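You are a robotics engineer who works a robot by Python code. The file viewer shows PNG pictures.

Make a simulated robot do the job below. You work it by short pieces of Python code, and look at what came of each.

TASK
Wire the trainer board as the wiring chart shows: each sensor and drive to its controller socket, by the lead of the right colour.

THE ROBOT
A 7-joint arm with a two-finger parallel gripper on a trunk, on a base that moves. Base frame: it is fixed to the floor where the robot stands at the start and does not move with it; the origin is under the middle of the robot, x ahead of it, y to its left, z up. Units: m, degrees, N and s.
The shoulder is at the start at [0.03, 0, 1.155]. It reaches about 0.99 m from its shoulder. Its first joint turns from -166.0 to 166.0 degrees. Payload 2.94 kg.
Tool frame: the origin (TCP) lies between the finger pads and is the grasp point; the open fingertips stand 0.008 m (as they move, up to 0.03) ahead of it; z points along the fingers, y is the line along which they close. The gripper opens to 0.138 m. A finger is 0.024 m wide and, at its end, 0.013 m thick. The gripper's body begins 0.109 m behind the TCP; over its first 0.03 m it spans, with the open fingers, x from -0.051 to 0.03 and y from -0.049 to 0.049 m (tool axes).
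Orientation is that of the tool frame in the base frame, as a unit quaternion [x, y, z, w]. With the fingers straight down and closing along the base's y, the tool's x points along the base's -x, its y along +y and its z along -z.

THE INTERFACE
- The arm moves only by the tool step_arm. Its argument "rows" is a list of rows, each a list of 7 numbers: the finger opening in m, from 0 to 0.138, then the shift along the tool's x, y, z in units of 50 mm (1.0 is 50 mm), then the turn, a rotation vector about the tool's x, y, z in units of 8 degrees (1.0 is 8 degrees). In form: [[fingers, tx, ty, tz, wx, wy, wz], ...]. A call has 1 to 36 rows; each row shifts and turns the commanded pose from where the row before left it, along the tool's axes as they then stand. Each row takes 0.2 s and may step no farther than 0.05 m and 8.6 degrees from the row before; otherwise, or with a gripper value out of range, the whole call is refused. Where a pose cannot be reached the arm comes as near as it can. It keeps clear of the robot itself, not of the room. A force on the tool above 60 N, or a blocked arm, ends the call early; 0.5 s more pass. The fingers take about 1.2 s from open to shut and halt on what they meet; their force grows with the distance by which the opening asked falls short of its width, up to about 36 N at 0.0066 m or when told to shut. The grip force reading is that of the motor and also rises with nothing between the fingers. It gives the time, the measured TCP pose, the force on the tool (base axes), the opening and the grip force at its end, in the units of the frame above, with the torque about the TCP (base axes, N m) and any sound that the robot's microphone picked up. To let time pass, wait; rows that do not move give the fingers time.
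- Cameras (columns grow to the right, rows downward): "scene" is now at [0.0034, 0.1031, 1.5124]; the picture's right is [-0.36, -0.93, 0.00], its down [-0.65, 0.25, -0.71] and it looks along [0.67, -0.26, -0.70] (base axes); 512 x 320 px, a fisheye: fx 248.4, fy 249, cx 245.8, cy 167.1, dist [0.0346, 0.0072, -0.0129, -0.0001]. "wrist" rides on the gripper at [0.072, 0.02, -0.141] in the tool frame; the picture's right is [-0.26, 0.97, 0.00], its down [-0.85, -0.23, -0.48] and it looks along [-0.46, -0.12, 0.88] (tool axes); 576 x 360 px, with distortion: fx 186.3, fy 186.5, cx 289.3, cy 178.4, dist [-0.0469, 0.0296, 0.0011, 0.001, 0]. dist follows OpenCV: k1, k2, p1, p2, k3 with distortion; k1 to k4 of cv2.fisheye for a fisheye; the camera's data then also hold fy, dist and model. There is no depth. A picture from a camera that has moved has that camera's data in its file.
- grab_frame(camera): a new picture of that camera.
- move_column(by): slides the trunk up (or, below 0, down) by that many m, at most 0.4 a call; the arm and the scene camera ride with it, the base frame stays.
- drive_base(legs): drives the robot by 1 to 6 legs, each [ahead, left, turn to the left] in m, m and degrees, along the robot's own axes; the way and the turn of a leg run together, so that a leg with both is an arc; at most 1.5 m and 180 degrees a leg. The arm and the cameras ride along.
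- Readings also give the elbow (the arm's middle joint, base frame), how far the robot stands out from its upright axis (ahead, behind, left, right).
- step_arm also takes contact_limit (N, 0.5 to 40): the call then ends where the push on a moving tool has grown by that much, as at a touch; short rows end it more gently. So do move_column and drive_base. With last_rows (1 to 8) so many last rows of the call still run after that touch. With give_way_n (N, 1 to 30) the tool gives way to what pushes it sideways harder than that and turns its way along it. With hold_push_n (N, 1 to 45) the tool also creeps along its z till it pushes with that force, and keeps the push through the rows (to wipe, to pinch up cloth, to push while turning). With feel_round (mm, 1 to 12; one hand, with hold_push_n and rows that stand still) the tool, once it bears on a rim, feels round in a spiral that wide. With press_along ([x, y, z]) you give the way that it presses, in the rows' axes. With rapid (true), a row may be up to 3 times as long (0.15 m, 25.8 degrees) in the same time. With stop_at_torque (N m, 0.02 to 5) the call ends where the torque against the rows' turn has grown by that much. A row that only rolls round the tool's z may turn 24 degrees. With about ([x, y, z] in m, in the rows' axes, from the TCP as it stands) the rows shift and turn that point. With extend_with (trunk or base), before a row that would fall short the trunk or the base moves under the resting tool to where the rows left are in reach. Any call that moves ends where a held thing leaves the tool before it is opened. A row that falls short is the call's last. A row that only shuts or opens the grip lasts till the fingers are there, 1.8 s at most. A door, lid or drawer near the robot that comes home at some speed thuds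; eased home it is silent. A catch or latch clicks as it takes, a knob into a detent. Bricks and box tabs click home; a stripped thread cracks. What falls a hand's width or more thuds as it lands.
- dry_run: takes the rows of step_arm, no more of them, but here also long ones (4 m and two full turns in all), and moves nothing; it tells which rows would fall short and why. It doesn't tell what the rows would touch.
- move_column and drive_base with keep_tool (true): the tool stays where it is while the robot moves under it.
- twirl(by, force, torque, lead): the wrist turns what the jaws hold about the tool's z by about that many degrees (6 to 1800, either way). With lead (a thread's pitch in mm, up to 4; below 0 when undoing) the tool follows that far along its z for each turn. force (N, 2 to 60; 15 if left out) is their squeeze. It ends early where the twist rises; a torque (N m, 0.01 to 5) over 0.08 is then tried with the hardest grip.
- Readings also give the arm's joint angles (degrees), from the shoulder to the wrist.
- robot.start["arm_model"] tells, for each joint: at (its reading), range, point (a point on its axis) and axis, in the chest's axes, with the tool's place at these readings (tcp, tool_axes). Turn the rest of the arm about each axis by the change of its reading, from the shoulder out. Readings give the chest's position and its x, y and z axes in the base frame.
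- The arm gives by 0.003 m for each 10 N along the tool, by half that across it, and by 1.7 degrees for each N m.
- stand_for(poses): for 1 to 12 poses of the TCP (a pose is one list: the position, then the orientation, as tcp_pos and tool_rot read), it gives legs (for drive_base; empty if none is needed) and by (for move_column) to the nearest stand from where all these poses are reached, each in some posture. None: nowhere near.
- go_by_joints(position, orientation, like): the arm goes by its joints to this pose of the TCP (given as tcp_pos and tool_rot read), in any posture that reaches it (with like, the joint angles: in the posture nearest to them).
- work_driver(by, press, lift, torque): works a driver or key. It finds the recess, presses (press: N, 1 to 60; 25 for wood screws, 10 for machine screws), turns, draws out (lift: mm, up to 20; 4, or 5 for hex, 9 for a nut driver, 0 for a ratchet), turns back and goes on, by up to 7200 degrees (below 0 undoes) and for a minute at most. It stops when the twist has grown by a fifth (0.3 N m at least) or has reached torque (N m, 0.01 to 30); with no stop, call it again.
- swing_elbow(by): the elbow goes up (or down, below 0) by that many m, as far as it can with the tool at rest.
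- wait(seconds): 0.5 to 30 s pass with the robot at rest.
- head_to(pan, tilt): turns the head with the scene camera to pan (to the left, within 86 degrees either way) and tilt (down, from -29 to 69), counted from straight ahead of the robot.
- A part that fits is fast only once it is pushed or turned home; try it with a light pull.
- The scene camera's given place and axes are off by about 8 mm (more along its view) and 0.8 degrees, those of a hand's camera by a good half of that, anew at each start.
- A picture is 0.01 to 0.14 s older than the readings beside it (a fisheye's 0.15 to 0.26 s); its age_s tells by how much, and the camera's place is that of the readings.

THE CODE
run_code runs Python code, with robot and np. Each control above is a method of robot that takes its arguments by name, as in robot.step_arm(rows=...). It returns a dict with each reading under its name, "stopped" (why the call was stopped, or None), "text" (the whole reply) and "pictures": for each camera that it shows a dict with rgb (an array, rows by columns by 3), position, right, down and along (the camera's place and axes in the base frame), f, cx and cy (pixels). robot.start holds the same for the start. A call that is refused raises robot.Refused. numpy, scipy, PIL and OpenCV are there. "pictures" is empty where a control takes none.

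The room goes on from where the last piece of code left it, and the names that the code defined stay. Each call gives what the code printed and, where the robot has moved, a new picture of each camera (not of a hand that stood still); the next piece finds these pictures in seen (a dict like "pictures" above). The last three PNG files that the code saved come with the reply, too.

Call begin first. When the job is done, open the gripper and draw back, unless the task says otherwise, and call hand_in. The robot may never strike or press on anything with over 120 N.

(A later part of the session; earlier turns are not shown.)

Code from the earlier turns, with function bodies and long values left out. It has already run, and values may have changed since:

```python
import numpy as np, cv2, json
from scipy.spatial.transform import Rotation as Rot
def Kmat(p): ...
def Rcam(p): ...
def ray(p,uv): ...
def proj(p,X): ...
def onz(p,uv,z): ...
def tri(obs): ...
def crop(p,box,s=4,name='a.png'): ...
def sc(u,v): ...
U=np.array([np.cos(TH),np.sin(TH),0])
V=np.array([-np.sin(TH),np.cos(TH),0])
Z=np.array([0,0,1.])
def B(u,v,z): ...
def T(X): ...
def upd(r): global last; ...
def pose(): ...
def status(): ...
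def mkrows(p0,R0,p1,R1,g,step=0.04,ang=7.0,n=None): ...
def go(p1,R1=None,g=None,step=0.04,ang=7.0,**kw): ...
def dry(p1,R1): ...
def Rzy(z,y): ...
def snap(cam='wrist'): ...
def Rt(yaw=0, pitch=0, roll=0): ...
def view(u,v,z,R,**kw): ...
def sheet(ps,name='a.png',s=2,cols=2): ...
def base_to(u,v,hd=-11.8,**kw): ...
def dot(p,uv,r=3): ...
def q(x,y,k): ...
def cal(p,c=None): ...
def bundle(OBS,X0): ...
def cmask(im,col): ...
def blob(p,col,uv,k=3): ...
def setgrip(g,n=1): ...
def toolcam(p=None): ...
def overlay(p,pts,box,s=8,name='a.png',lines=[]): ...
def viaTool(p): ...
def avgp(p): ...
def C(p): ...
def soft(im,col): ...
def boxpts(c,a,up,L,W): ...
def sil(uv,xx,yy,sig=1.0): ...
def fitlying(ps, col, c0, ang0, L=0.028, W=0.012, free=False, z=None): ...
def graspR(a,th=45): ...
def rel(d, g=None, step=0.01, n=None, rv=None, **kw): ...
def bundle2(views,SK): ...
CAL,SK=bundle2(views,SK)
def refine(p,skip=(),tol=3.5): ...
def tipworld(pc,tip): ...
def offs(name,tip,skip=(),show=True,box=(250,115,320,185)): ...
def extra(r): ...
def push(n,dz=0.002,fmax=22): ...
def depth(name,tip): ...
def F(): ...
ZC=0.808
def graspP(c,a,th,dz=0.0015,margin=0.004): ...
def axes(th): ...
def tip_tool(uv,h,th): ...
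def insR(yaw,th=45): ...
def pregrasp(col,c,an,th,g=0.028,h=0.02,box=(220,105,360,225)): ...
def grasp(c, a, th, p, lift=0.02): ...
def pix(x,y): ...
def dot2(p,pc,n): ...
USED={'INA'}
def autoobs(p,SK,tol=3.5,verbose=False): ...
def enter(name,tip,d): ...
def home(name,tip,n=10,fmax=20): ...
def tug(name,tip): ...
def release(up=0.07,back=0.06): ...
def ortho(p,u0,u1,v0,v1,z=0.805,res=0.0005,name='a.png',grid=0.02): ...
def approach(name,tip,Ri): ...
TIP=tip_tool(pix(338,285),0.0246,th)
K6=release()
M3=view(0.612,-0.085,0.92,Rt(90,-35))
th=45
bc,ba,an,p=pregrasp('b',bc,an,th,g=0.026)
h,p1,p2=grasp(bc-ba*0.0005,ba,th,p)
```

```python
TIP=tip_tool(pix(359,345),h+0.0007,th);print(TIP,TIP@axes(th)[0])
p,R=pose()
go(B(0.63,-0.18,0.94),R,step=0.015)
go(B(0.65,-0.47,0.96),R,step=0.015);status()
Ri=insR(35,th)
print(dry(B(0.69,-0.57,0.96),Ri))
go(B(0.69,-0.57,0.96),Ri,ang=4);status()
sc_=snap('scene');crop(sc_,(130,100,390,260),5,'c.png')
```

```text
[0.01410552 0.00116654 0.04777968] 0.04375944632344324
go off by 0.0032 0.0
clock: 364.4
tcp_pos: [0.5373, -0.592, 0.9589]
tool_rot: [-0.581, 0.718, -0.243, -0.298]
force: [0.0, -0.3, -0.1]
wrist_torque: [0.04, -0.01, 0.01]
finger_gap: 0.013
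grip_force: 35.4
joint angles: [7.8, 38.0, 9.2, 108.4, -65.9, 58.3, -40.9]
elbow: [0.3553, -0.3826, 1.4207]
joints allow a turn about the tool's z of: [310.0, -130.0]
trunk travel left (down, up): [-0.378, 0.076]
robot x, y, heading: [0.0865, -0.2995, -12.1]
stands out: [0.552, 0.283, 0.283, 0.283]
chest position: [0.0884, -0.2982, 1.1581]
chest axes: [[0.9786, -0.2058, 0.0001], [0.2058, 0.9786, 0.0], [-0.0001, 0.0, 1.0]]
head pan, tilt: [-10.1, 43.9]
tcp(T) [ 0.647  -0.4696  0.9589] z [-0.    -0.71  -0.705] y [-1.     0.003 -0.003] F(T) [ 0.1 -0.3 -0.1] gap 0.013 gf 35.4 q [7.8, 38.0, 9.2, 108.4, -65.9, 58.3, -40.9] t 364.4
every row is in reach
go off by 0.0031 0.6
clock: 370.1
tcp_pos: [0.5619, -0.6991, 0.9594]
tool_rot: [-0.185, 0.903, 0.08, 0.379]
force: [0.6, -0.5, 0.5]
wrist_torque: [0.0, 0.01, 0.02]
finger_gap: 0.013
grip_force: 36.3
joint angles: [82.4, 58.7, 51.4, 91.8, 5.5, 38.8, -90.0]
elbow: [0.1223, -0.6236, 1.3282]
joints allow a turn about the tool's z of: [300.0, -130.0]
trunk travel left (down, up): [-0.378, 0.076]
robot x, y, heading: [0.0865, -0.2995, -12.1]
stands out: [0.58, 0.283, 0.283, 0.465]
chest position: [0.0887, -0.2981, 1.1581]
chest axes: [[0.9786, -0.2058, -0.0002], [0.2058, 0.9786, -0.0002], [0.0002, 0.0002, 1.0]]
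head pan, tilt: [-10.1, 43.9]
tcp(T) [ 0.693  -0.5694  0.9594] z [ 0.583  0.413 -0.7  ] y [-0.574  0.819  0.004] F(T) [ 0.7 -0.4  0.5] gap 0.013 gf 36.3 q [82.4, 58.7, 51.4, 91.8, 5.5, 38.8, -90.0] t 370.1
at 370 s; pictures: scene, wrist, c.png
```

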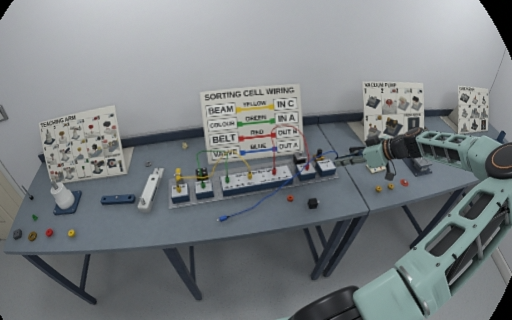

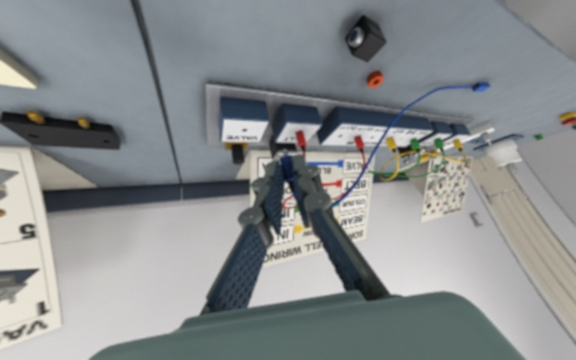

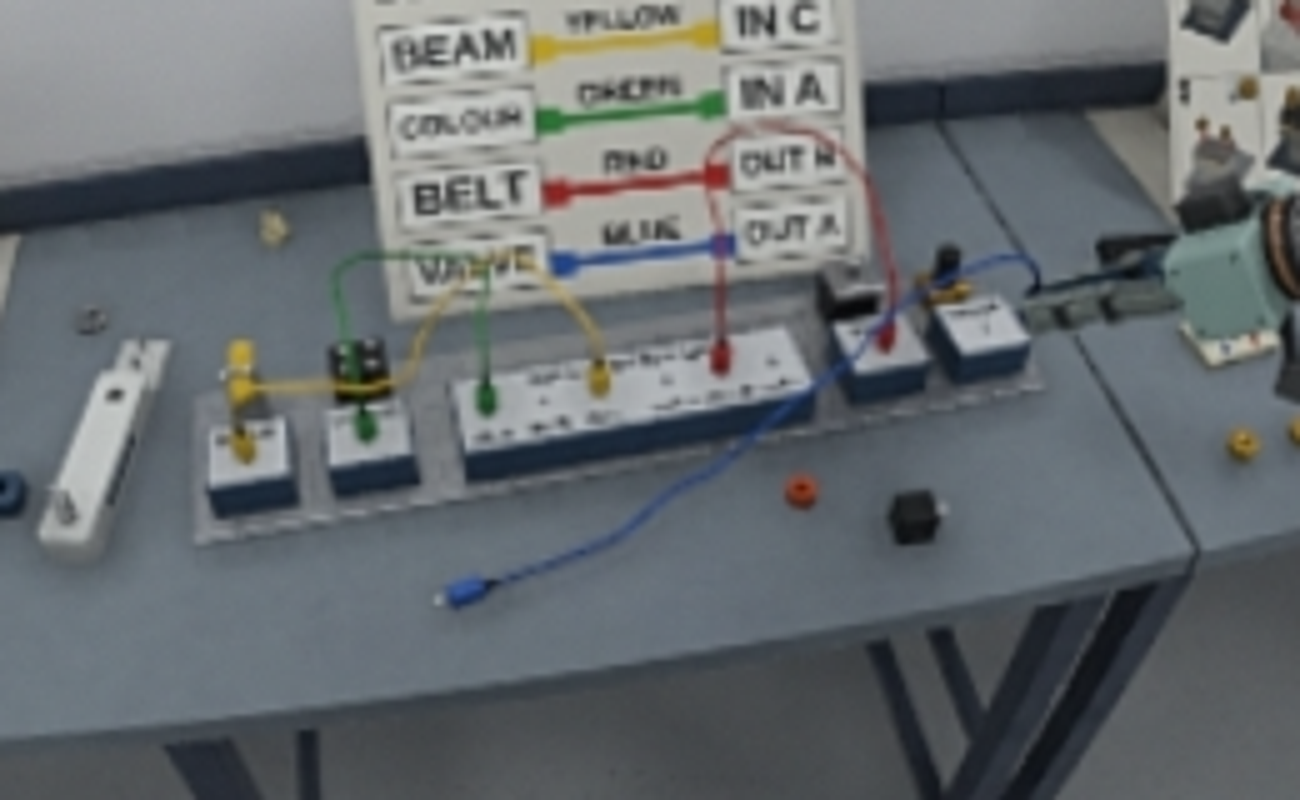

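```python
d,p=approach('VALVE',TIP,Ri)
sc_=snap('scene');crop(sc_,(130,100,390,260),5,'c.png')
```

```text
tcp(T) [ 0.7674 -0.5882  0.9026] z [ 0.579  0.4   -0.711] y [-0.572  0.82  -0.005] F(T) [-0.9 -0.8  0. ] gap 0.013 gf 36.0 q [69.9, 69.3, 46.3, 74.0, 2.9, 40.8, -88.4] t 373.6
holes ['OUTA', 'OUTC', 'VALVE'] res 0.08 corr [-0.4  0.2 -0.5] [-0.08  0.07  0.12]
hole - tip (bench, mm) [  0.55  -0.05 -13.56]
tcp(T) [ 0.7676 -0.5883  0.8975] z [ 0.578  0.407 -0.708] y [-0.573  0.819  0.003] F(T) [ 0.2  0.1 -0.2] gap 0.013 gf 35.7 q [69.8, 70.4, 46.3, 73.1, 3.0, 41.1, -88.8] t 374.9
holes ['OUTA', 'OUTC', 'VALVE'] res 0.08 corr [-0.4  0.1 -0.4] [-0.07  0.04  0.13]
hole - tip (bench, mm) [-0.08  0.44 -7.31]
at 375 s; pictures: scene, wrist, a.png, c.png
```

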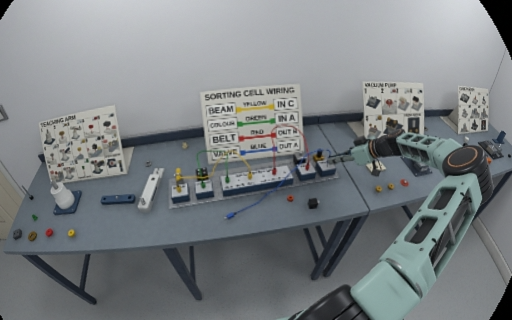

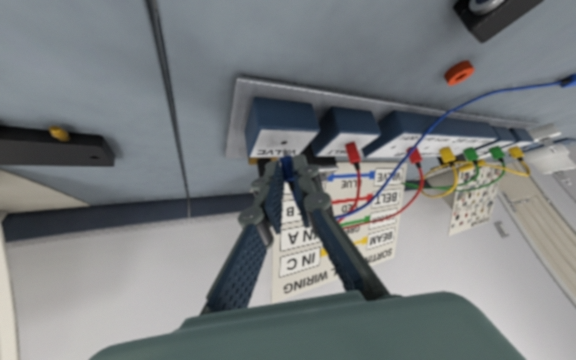

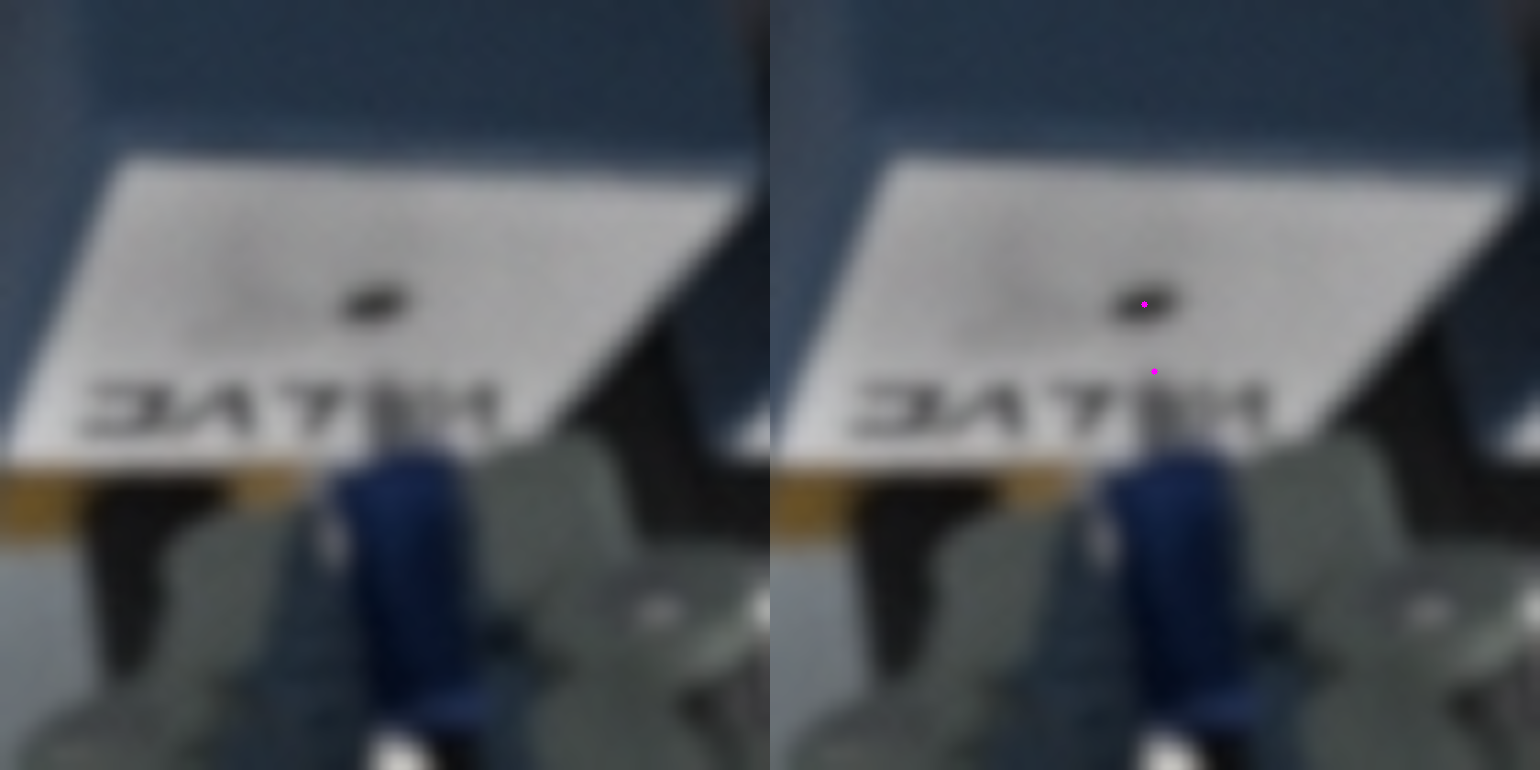

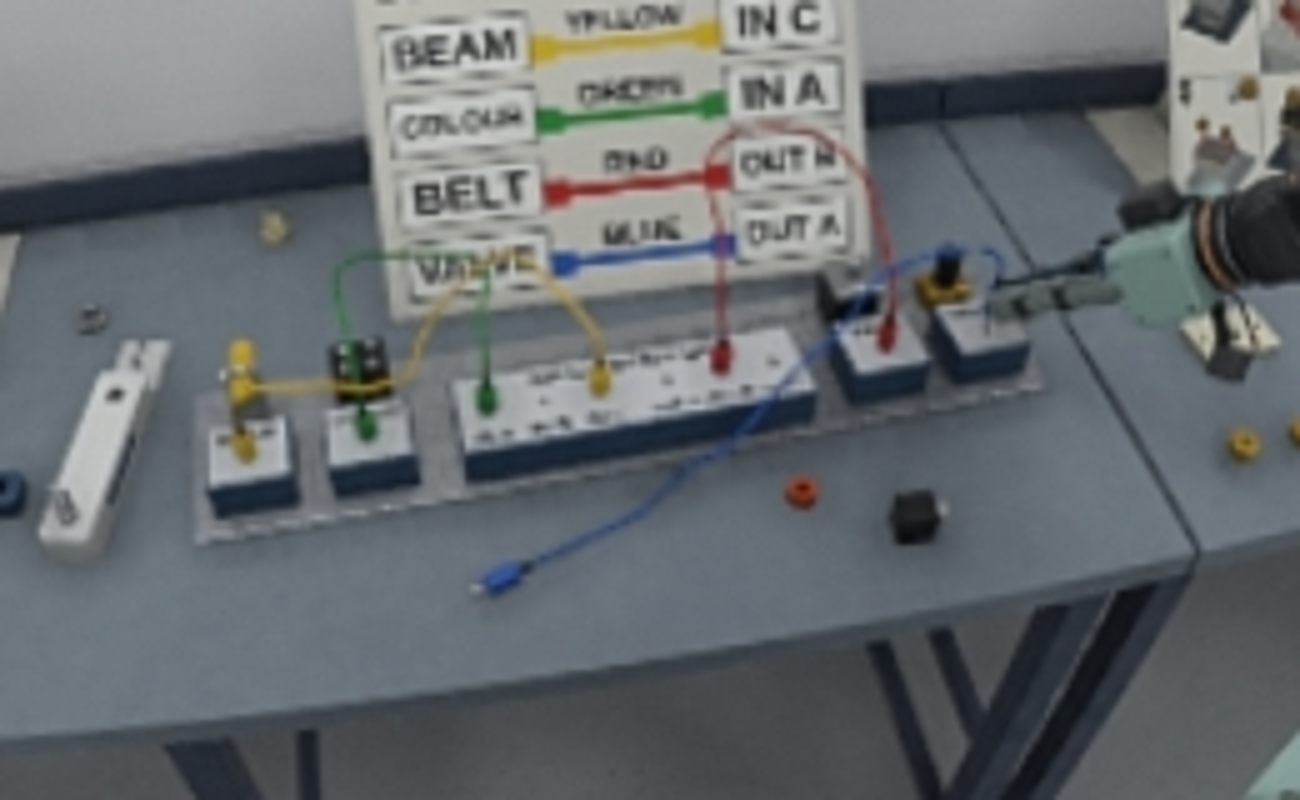

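```python
d,p=enter('VALVE',TIP,d)
if d[2]>0.002:
    if home('VALVE',TIP): tug('VALVE',TIP)
    d,p=offs('VALVE',TIP,skip=('VALVE',))
```

```text
STOPPED: stopped in row 8: the force on the tool changed by as much as was asked; the commanded pose now lies on the row's line, as far along as the tool got
[ 0.1 -1.5  0.4] ["stopped in row 8: the force on the tool changed by as much as was asked; the commanded pose now lies on the row's line, as far along as the tool got"]
holes ['OUTA', 'OUTC'] res 0.11 corr [ 0.2 -0.   0.1] [-0.04 -0.12  0.08]
hole - tip (bench, mm) [-0.09 -1.19  3.8 ]
0.8851 [-0.4 -0.2  4.4] []
0.8836 [-1.9 -1.   7.4] []
0.8842 [-3.6 -0.8  8.9] []
0.8828 [-0.2  2.  10.5] []
0.8802 [0.3 0.4 9.3] ['heard: snap']
0.878 [-3.4  1.1 10. ] []
0.8778 [-2.   0.3 13.5] []
holes ['OUTA', 'OUTC'] res 0.11 corr [-0.6  0.2  0.2] [-0.07 -0.1   0.04]
snap True depth [ 0.11 -1.79 10.52]
holes ['OUTC'] res 0.02 corr [-0.4 -0.   0.2] [-0.   -0.14 -0.01]
pull [-1.1  0.7 -3.1] [-0.1  -1.79 10.22]
holes ['OUTC'] res 0.02 corr [-0.3 -0.   0.2] [-0.   -0.14 -0.01]
hole - tip (bench, mm) [-0.08 -1.78 10.21]
at 390 s; pictures: scene, wrist, a.png
```

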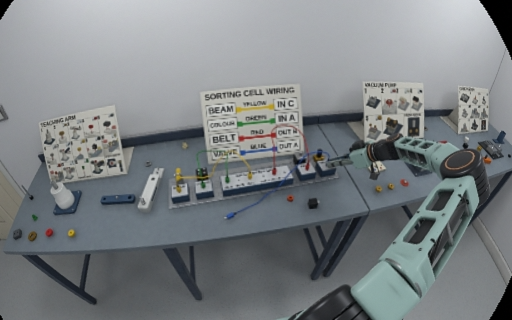

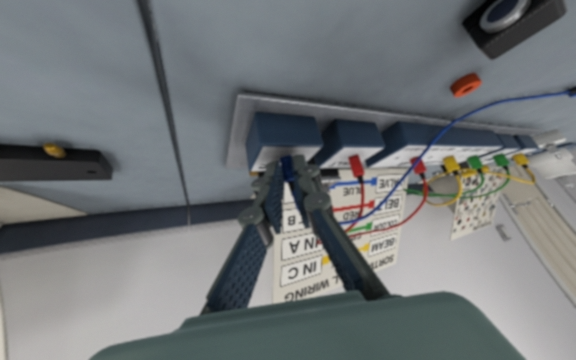

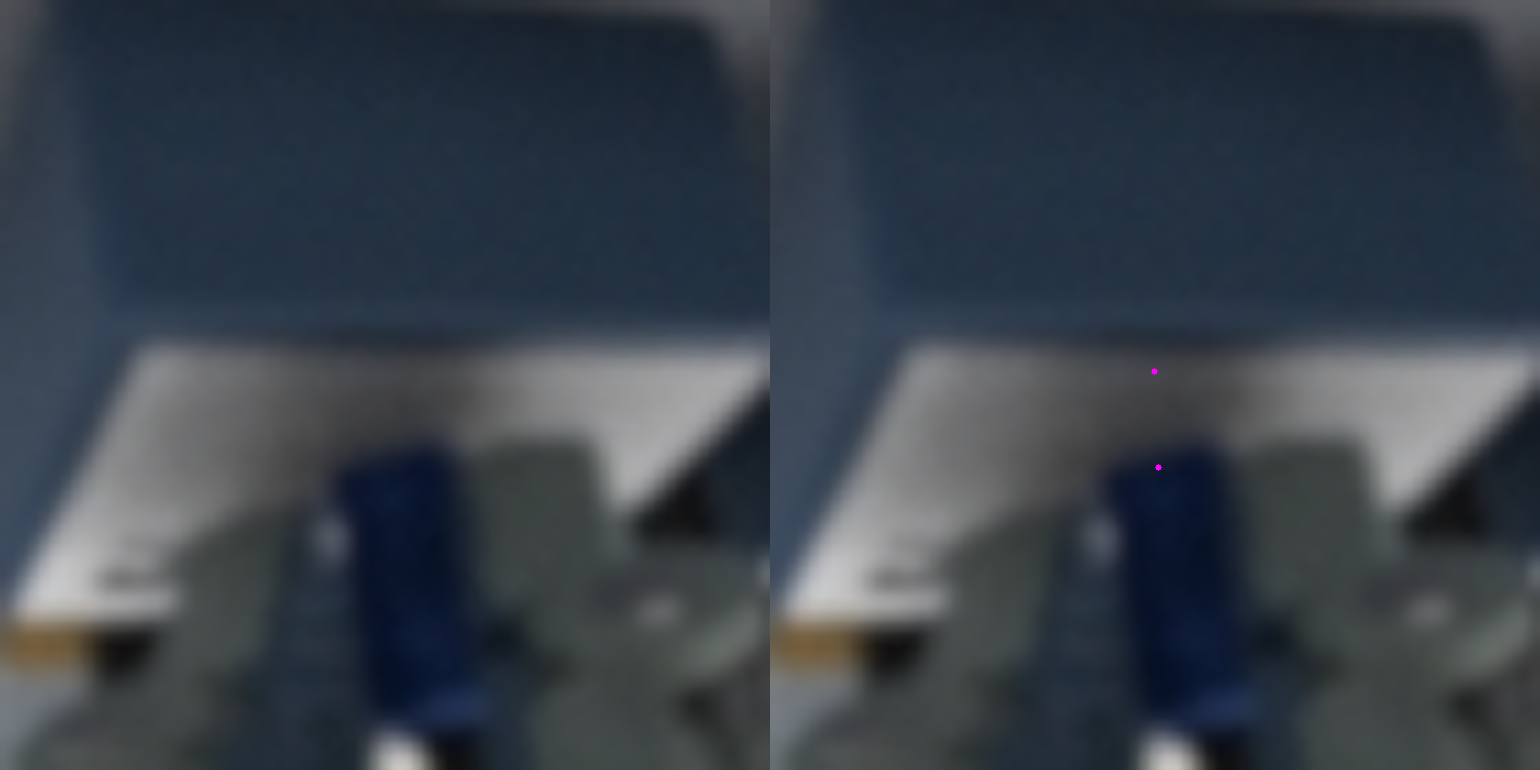

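```python
K7=release();USED.add('VALVE')
go(B(0.62,-0.52,1.07),Rt(0,10));status()
go(B(0.63,-0.22,1.06),Rt(-60,0));status()
L5=view(0.648,-0.185,0.93,Rt(-80,-25))
ortho(L5,0.58,0.80,-0.38,0.0,res=0.0003,name='c.png')
```

```text
tcp(T) [ 0.7329 -0.6108  0.9944] z [ 0.578  0.406 -0.708] y [-0.571  0.821  0.004] F(T) [ 0.7  0.4 -1.1] gap 0.0278 gf 0.0 q [75.7, 60.1, 48.9, 76.3, 4.9, 48.8, -86.3] t 393.5
tcp(T) [ 0.6181 -0.5188  1.068 ] z [ 0.18  -0.001 -0.984] y [-0.005  1.    -0.002] F(T) [-0.1 -0.6  0.3] gap 0.0278 gf 0.1 q [53.6, 19.9, 26.4, 103.1, -4.9, 49.9, -26.6] t 395.4
go off by 0.0034 0.6
clock: 397.7
tcp_pos: [0.5746, -0.3458, 1.0593]
tool_rot: [0.587, 0.81, -0.005, -0.001]
force: [-1.0, -0.1, -0.4]
wrist_torque: [0.03, 0.0, -0.01]
finger_gap: 0.0278
grip_force: 0.0
joint angles: [12.5, 19.7, 23.5, 103.9, -9.5, 58.6, 74.8]
elbow: [0.261, -0.353, 1.4849]
joints allow a turn about the tool's z of: [110.0, -290.0]
trunk travel left (down, up): [-0.378, 0.076]
robot x, y, heading: [0.0865, -0.2995, -12.1]
stands out: [0.542, 0.283, 0.283, 0.283]
chest position: [0.0874, -0.2967, 1.1569]
chest axes: [[0.9786, -0.2058, 0.0002], [0.2058, 0.9786, 0.0002], [-0.0002, -0.0002, 1.0]]
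head pan, tilt: [-10.1, 43.9]
tcp(T) [ 0.6332 -0.221   1.0593] z [-0.006 -0.008 -1.   ] y [ 0.867  0.499 -0.009] F(T) [-1.  -0.3 -0.4] gap 0.0278 gf 0.0 q [12.5, 19.7, 23.5, 103.9, -9.5, 58.6, 74.8] t 397.7
tcp(T) [ 0.6469 -0.1838  0.9303] z [-0.072  0.423 -0.903] y [0.985 0.174 0.003] F(T) [1.  0.8 0. ] gap 0.0278 gf 0.0 q [23.8, 39.9, 27.1, 104.1, 11.1, 45.0, 70.0] t 399.6
at 400 s; pictures: scene, wrist, b.png, c.png
```

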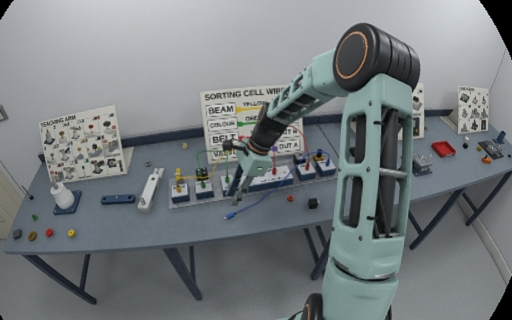

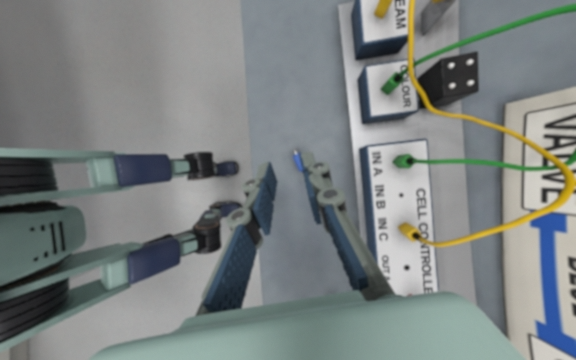

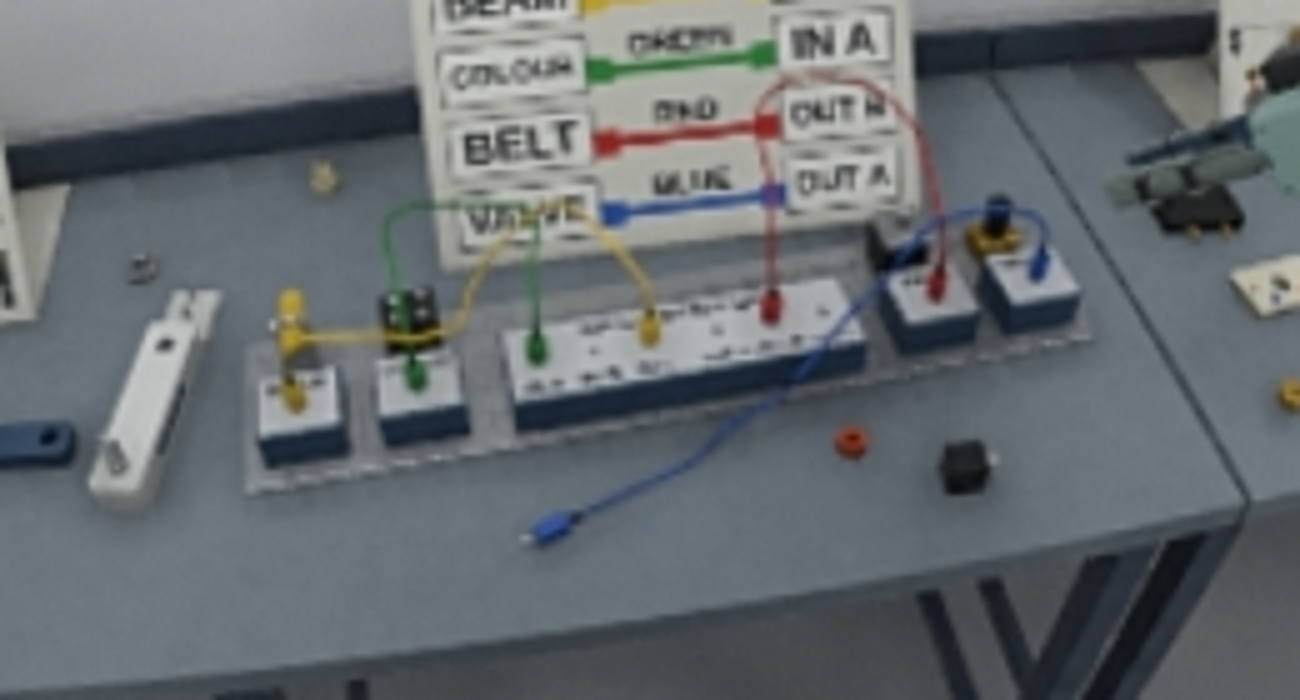

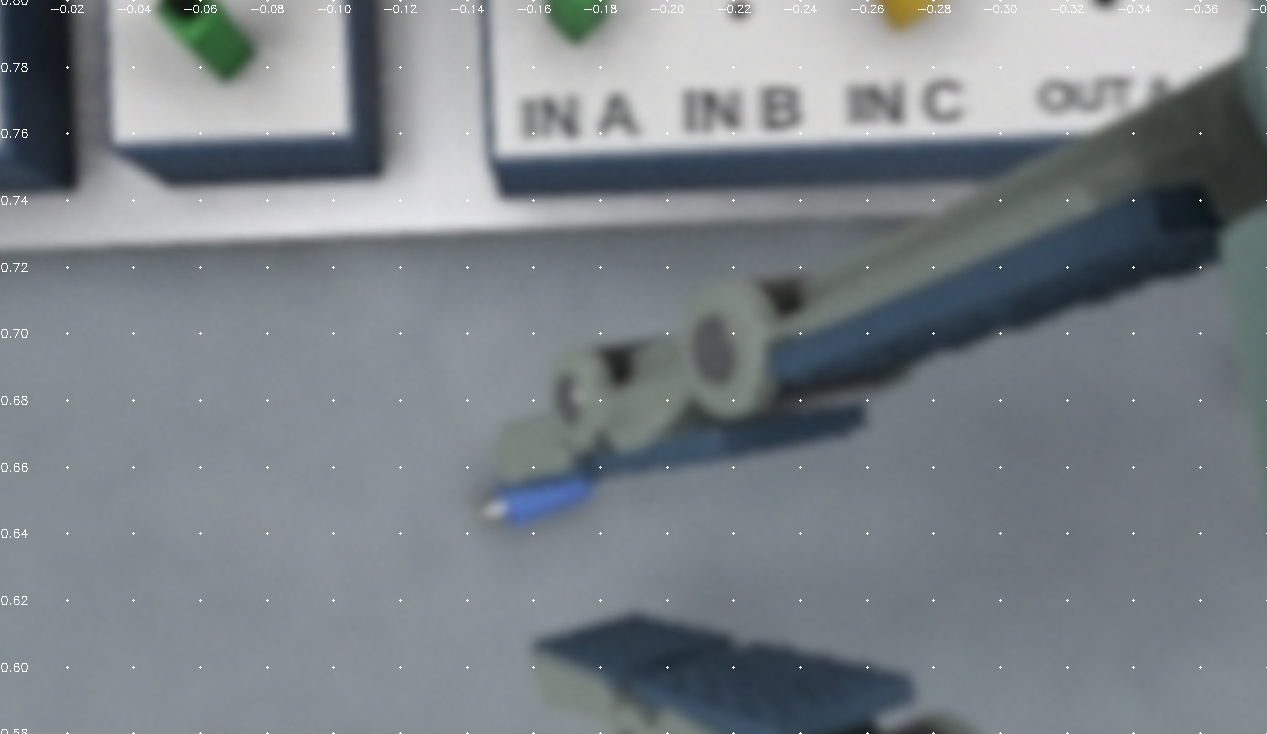

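```python
th=48
bc,ba,an,p=pregrasp('b',B(0.653,-0.165,ZC),107,th,g=0.028)
```

```text
every row is in reach
tcp(T) [ 0.6593 -0.1822  0.8516] z [-0.197  0.637 -0.746] y [ 0.955  0.296 -0.   ] F(T) [-1.  -0.2 -0.1] gap 0.0278 gf 0.1 q [29.6, 61.5, 30.1, 89.7, 13.1, 53.8, 53.8] t 402.7
plug b [ 0.6538 -0.1634  0.808 ] ang 110.3 L,W 0.024 0.0125 rms 0.065
at 403 s; pictures: scene, wrist, a.png
```

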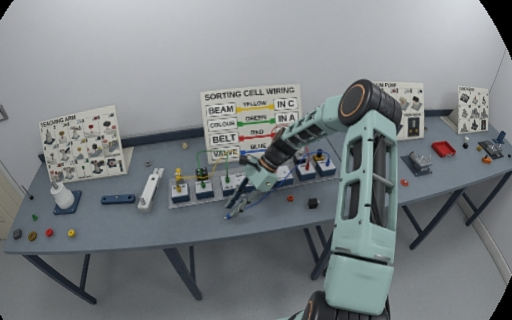

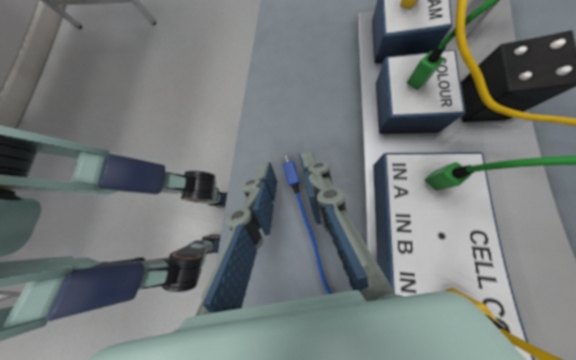

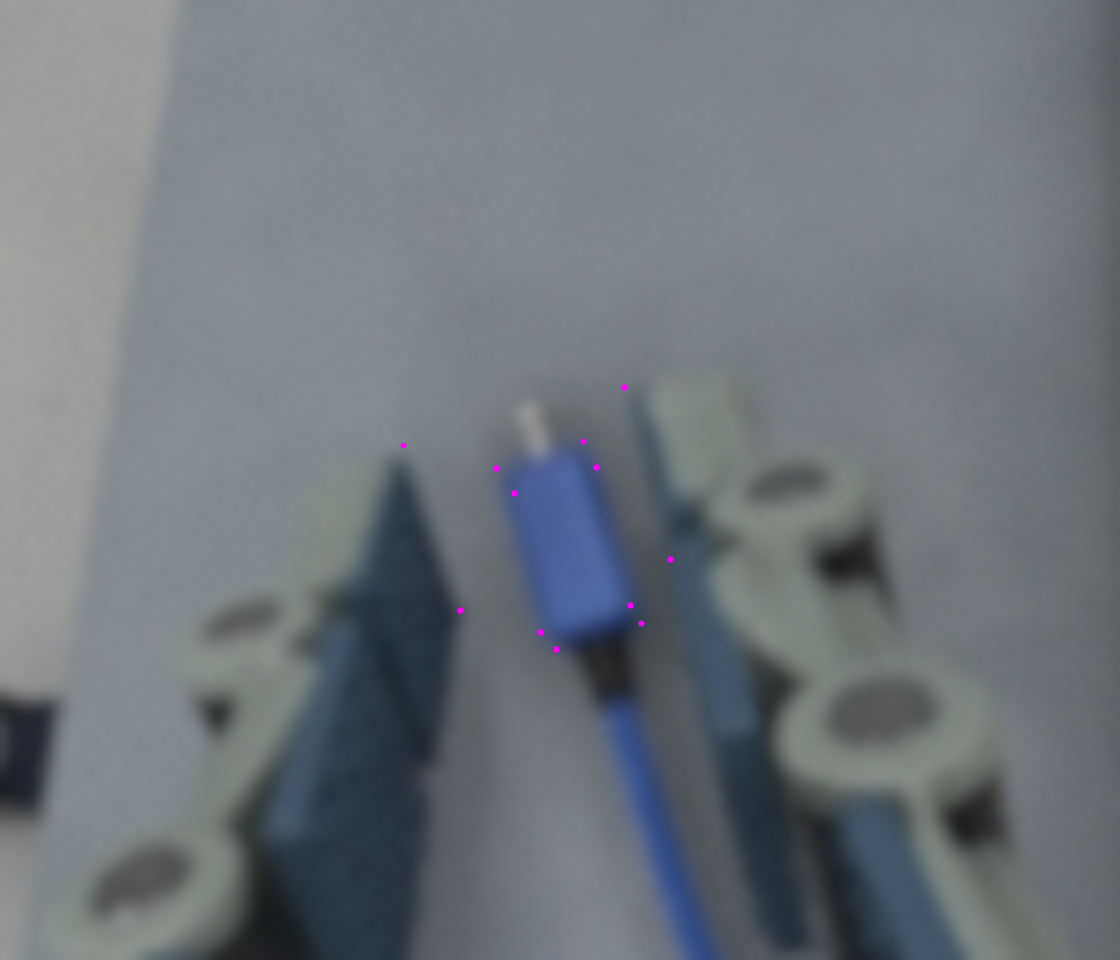

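```python
a=B(np.cos(np.radians(107)),np.sin(np.radians(107)),0)
h,p1,p2=grasp(bc,a,th,p)
```

```text
tcp(T) [ 0.658  -0.1829  0.8316] z [-0.197  0.637 -0.746] y [ 0.955  0.296 -0.   ] F(T) [ 0.6 -0.1  0. ] gap 0.0133 gf 35.6 q [29.1, 63.9, 29.4, 88.9, 12.8, 52.4, 52.9] t 406.8
tcp(T) [ 0.659  -0.1821  0.851 ] z [-0.197  0.637 -0.746] y [ 0.955  0.296 -0.   ] F(T) [-0.6 -0.1 -1. ] gap 0.0133 gf 36.3 q [30.0, 61.8, 30.7, 89.9, 12.4, 53.5, 54.3] t 408.4
h 0.023522533621235686
at 408 s; pictures: scene, wrist, a.png
```

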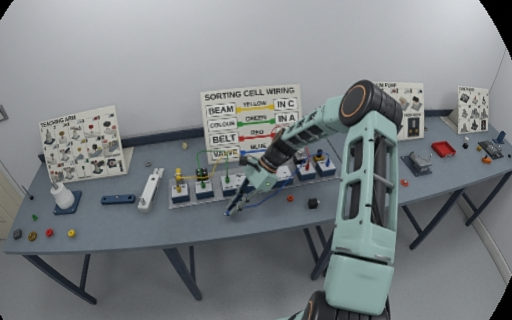

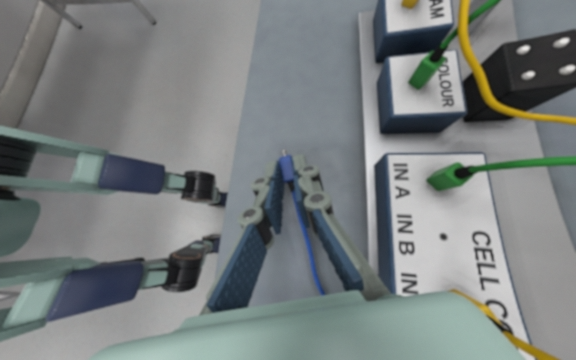

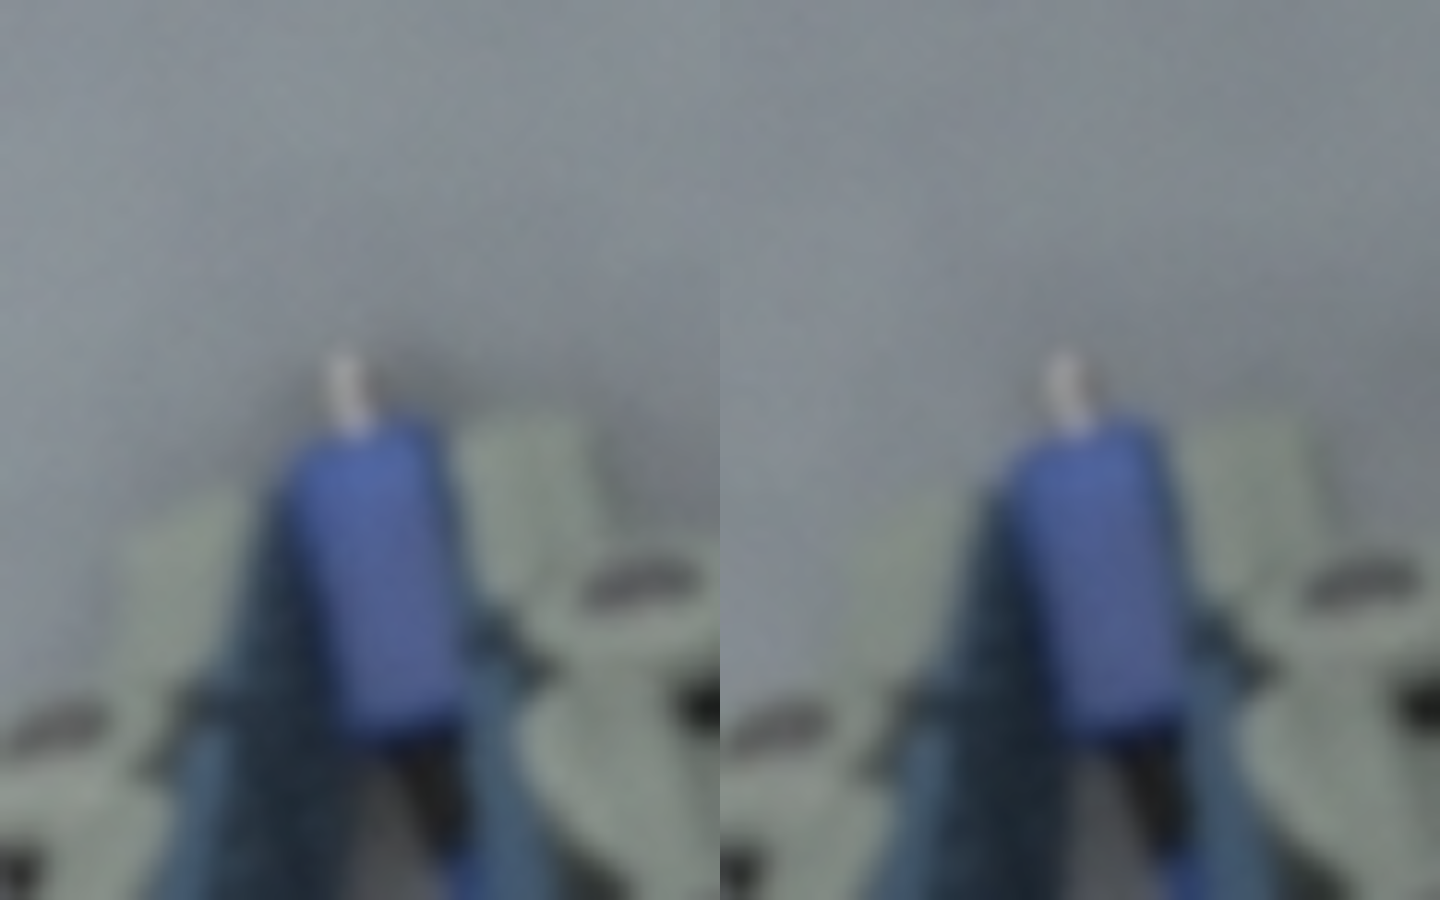

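```python
TIP=tip_tool(pix(343,345),h+0.0005,th);print(TIP,TIP@axes(th)[0])
p,R=pose()
go(B(0.655,-0.21,0.94),R,step=0.015);status()
Ri=insR(-12,th)
Rm=Rot.from_rotvec(V*np.radians(20)).as_matrix()@Ri
Pm=B(0.70,-0.27,0.985)
print(dry(Pm,Rm))
go(Pm,Rm,step=0.015,ang=4);status()
sc_=snap('scene');crop(sc_,(130,100,390,260),5,'c.png')
```

```text
[1.50906678e-02 3.89387071e-05 4.59132058e-02] 0.04193648294875399
tcp(T) [ 0.6536 -0.2093  0.9407] z [-0.197  0.637 -0.746] y [ 0.955  0.296 -0.   ] F(T) [-0.2  0.4  0.6] gap 0.0133 gf 36.9 q [33.9, 51.0, 32.0, 92.3, 14.5, 61.9, 55.6] t 410.3
every row is in reach
tcp(T) [ 0.7002 -0.2727  0.9841] z [ 0.455 -0.155 -0.877] y [ 0.202  0.977 -0.067] F(T) [-0.   0.5 -0.2] gap 0.0133 gf 35.5 q [-1.6, 21.4, 5.4, 121.6, -53.1, 17.1, 65.3] t 415.4
at 415 s; pictures: scene, wrist, c.png
```

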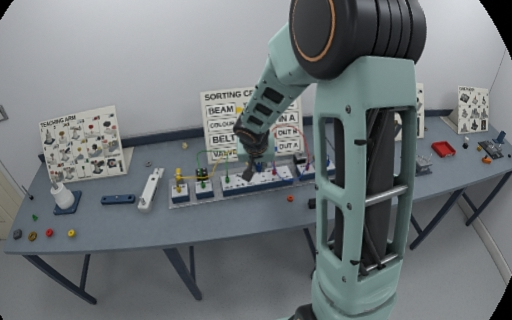

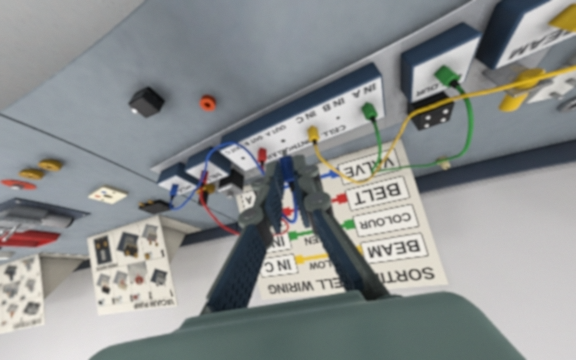

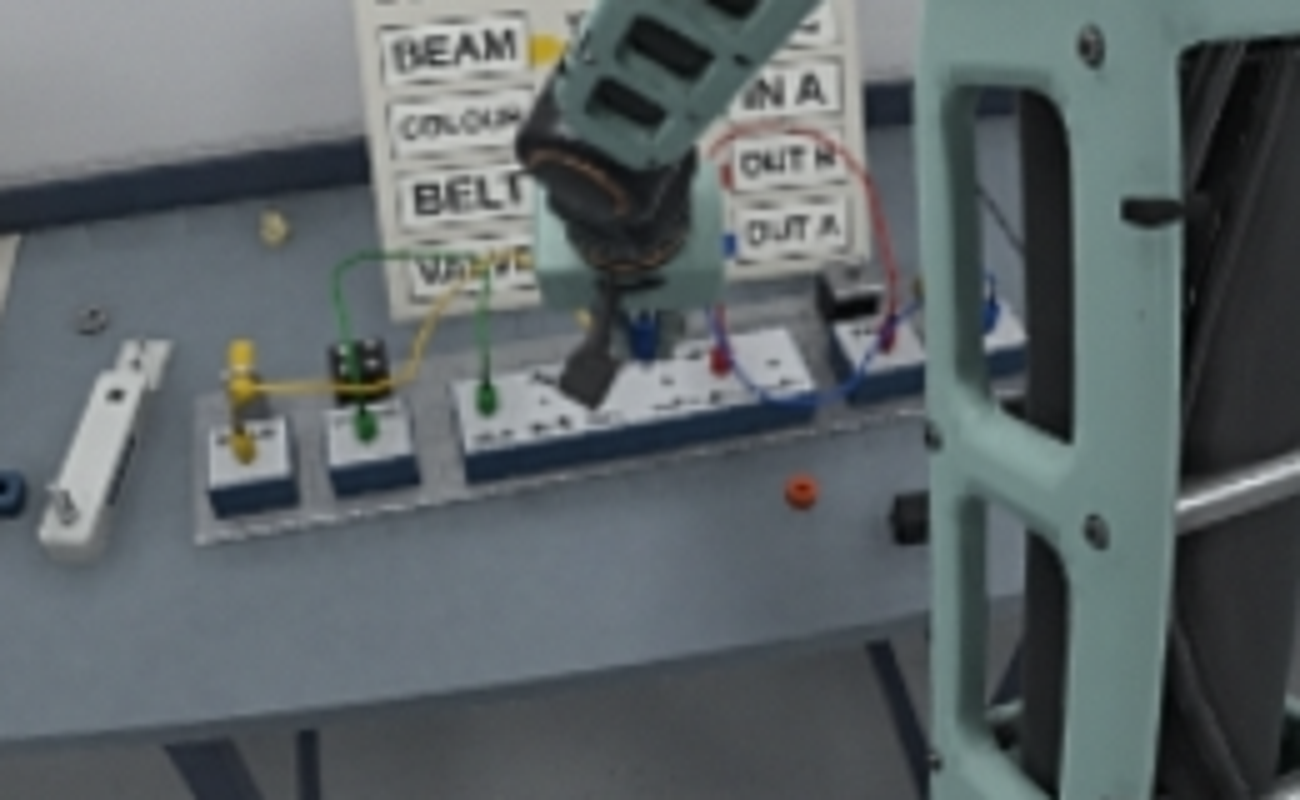

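```python
Pm=SK['OUTA']+Z*0.05-U*0.01-Ri@TIP
print(dry(Pm,Ri))
go(Pm,Ri,step=0.01,ang=2.5);upd(robot.wait(seconds=0.5));status()
sc_=snap('scene');crop(sc_,(190,110,390,240),6,'c.png')
p=snap();crop(p,(130,60,410,260),5,'b.png')
```

```text
every row is in reach
tcp(T) [ 0.7508 -0.3045  0.9393] z [ 0.726 -0.154 -0.67 ] y [ 0.203  0.979 -0.005] F(T) [-0.4  0.2 -1. ] gap 0.0133 gf 36.2 q [18.0, 35.6, 22.5, 127.2, -147.2, 34.7, 150.3] t 418.1
at 418 s; pictures: scene, wrist, c.png, b.png
```

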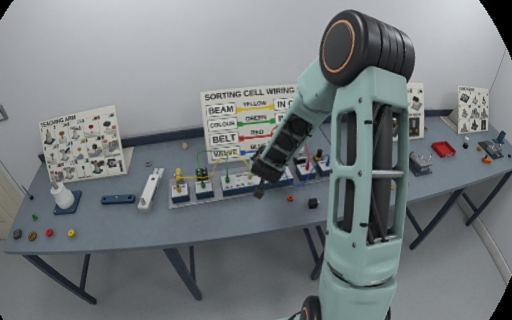

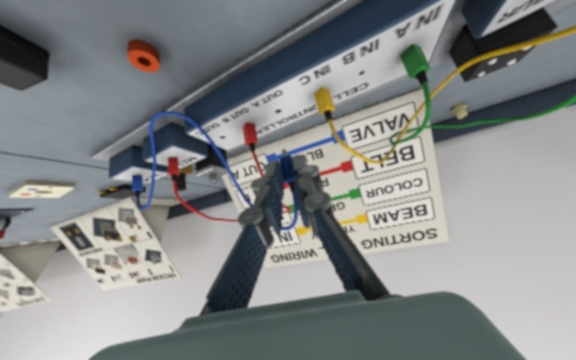

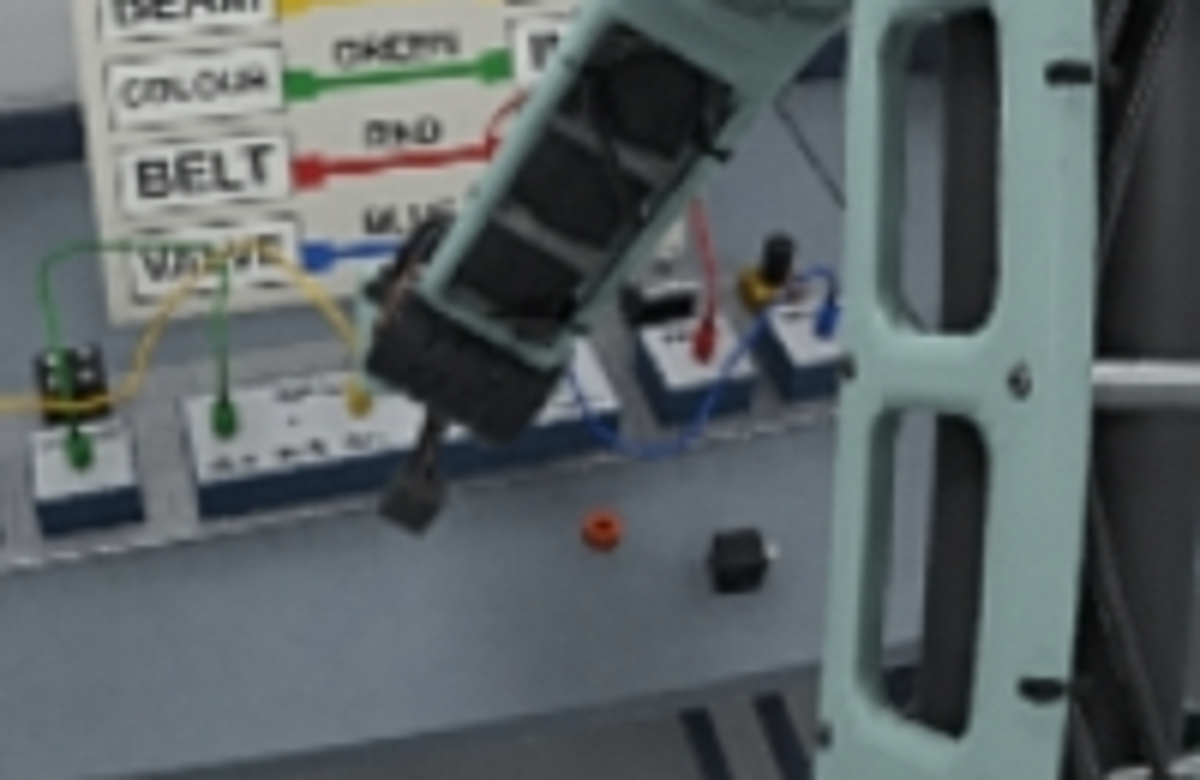

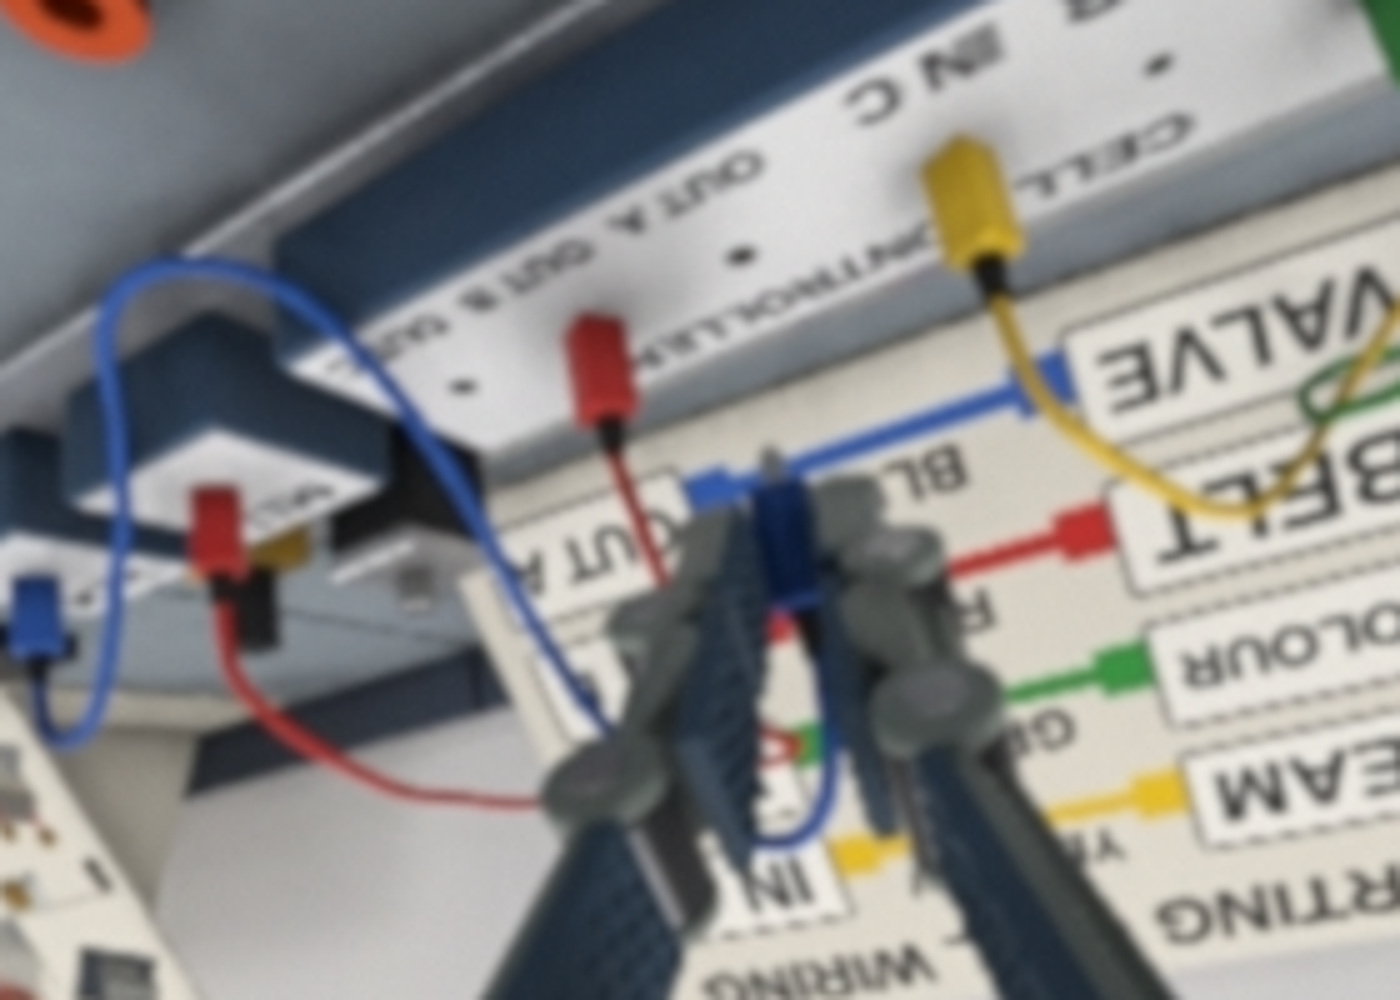

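```python
print(dry(SK['OUTA']-Z*0.02-Ri@TIP,Ri))
d,p=approach('OUTA',TIP,Ri)
crop(p,(130,60,410,260),5,'b.png')
```

```text
every row is in reach
go off by 0.0034 0.2
clock: 420.1
tcp_pos: [0.6772, -0.4518, 0.902]
tool_rot: [0.188, 0.894, -0.082, 0.398]
force: [-0.3, 0.4, -0.3]
wrist_torque: [0.0, -0.03, 0.03]
finger_gap: 0.0133
grip_force: 35.8
joint angles: [24.6, 44.5, 29.6, 125.1, -148.8, 41.3, 146.1]
elbow: [0.3491, -0.4521, 1.3943]
joints allow a turn about the tool's z of: [100.0, -350.0]
trunk travel left (down, up): [-0.378, 0.076]
robot x, y, heading: [0.0865, -0.2995, -12.1]
stands out: [0.641, 0.283, 0.283, 0.283]
chest position: [0.0889, -0.2983, 1.1586]
chest axes: [[0.9786, -0.2058, -0.0001], [0.2058, 0.9786, 0.0001], [0.0001, -0.0001, 1.0]]
head pan, tilt: [-10.1, 43.9]
tcp(T) [ 0.755  -0.3036  0.9022] z [ 0.727 -0.151 -0.67 ] y [0.206 0.979 0.003] F(T) [0.9 0.4 0.1] gap 0.0133 gf 35.8 q [24.6, 44.5, 29.6, 125.1, -148.7, 41.3, 146.0] t 420.6
holes ['INB', 'OUTA', 'OUTC'] res 0.14 corr [-0.8 -0.3  1.1] [ 0.05 -0.   -0.07]
hole - tip (bench, mm) [  2.56   0.12 -13.71]
tcp(T) [ 0.7591 -0.3032  0.8948] z [ 0.727 -0.151 -0.67 ] y [0.206 0.979 0.003] F(T) [ 0.6  0.7 -0.6] gap 0.0133 gf 35.7 q [24.4, 45.8, 29.5, 124.3, -149.1, 41.8, 146.0] t 422.1
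holes ['INB', 'OUTA', 'OUTC'] res 0.04 corr [-0.5  0.2  0.4] [-0.05 -0.04 -0.07]
hole - tip (bench, mm) [-0.68 -0.48 -7.05]
at 422 s; pictures: scene, wrist, a.png, b.png
```

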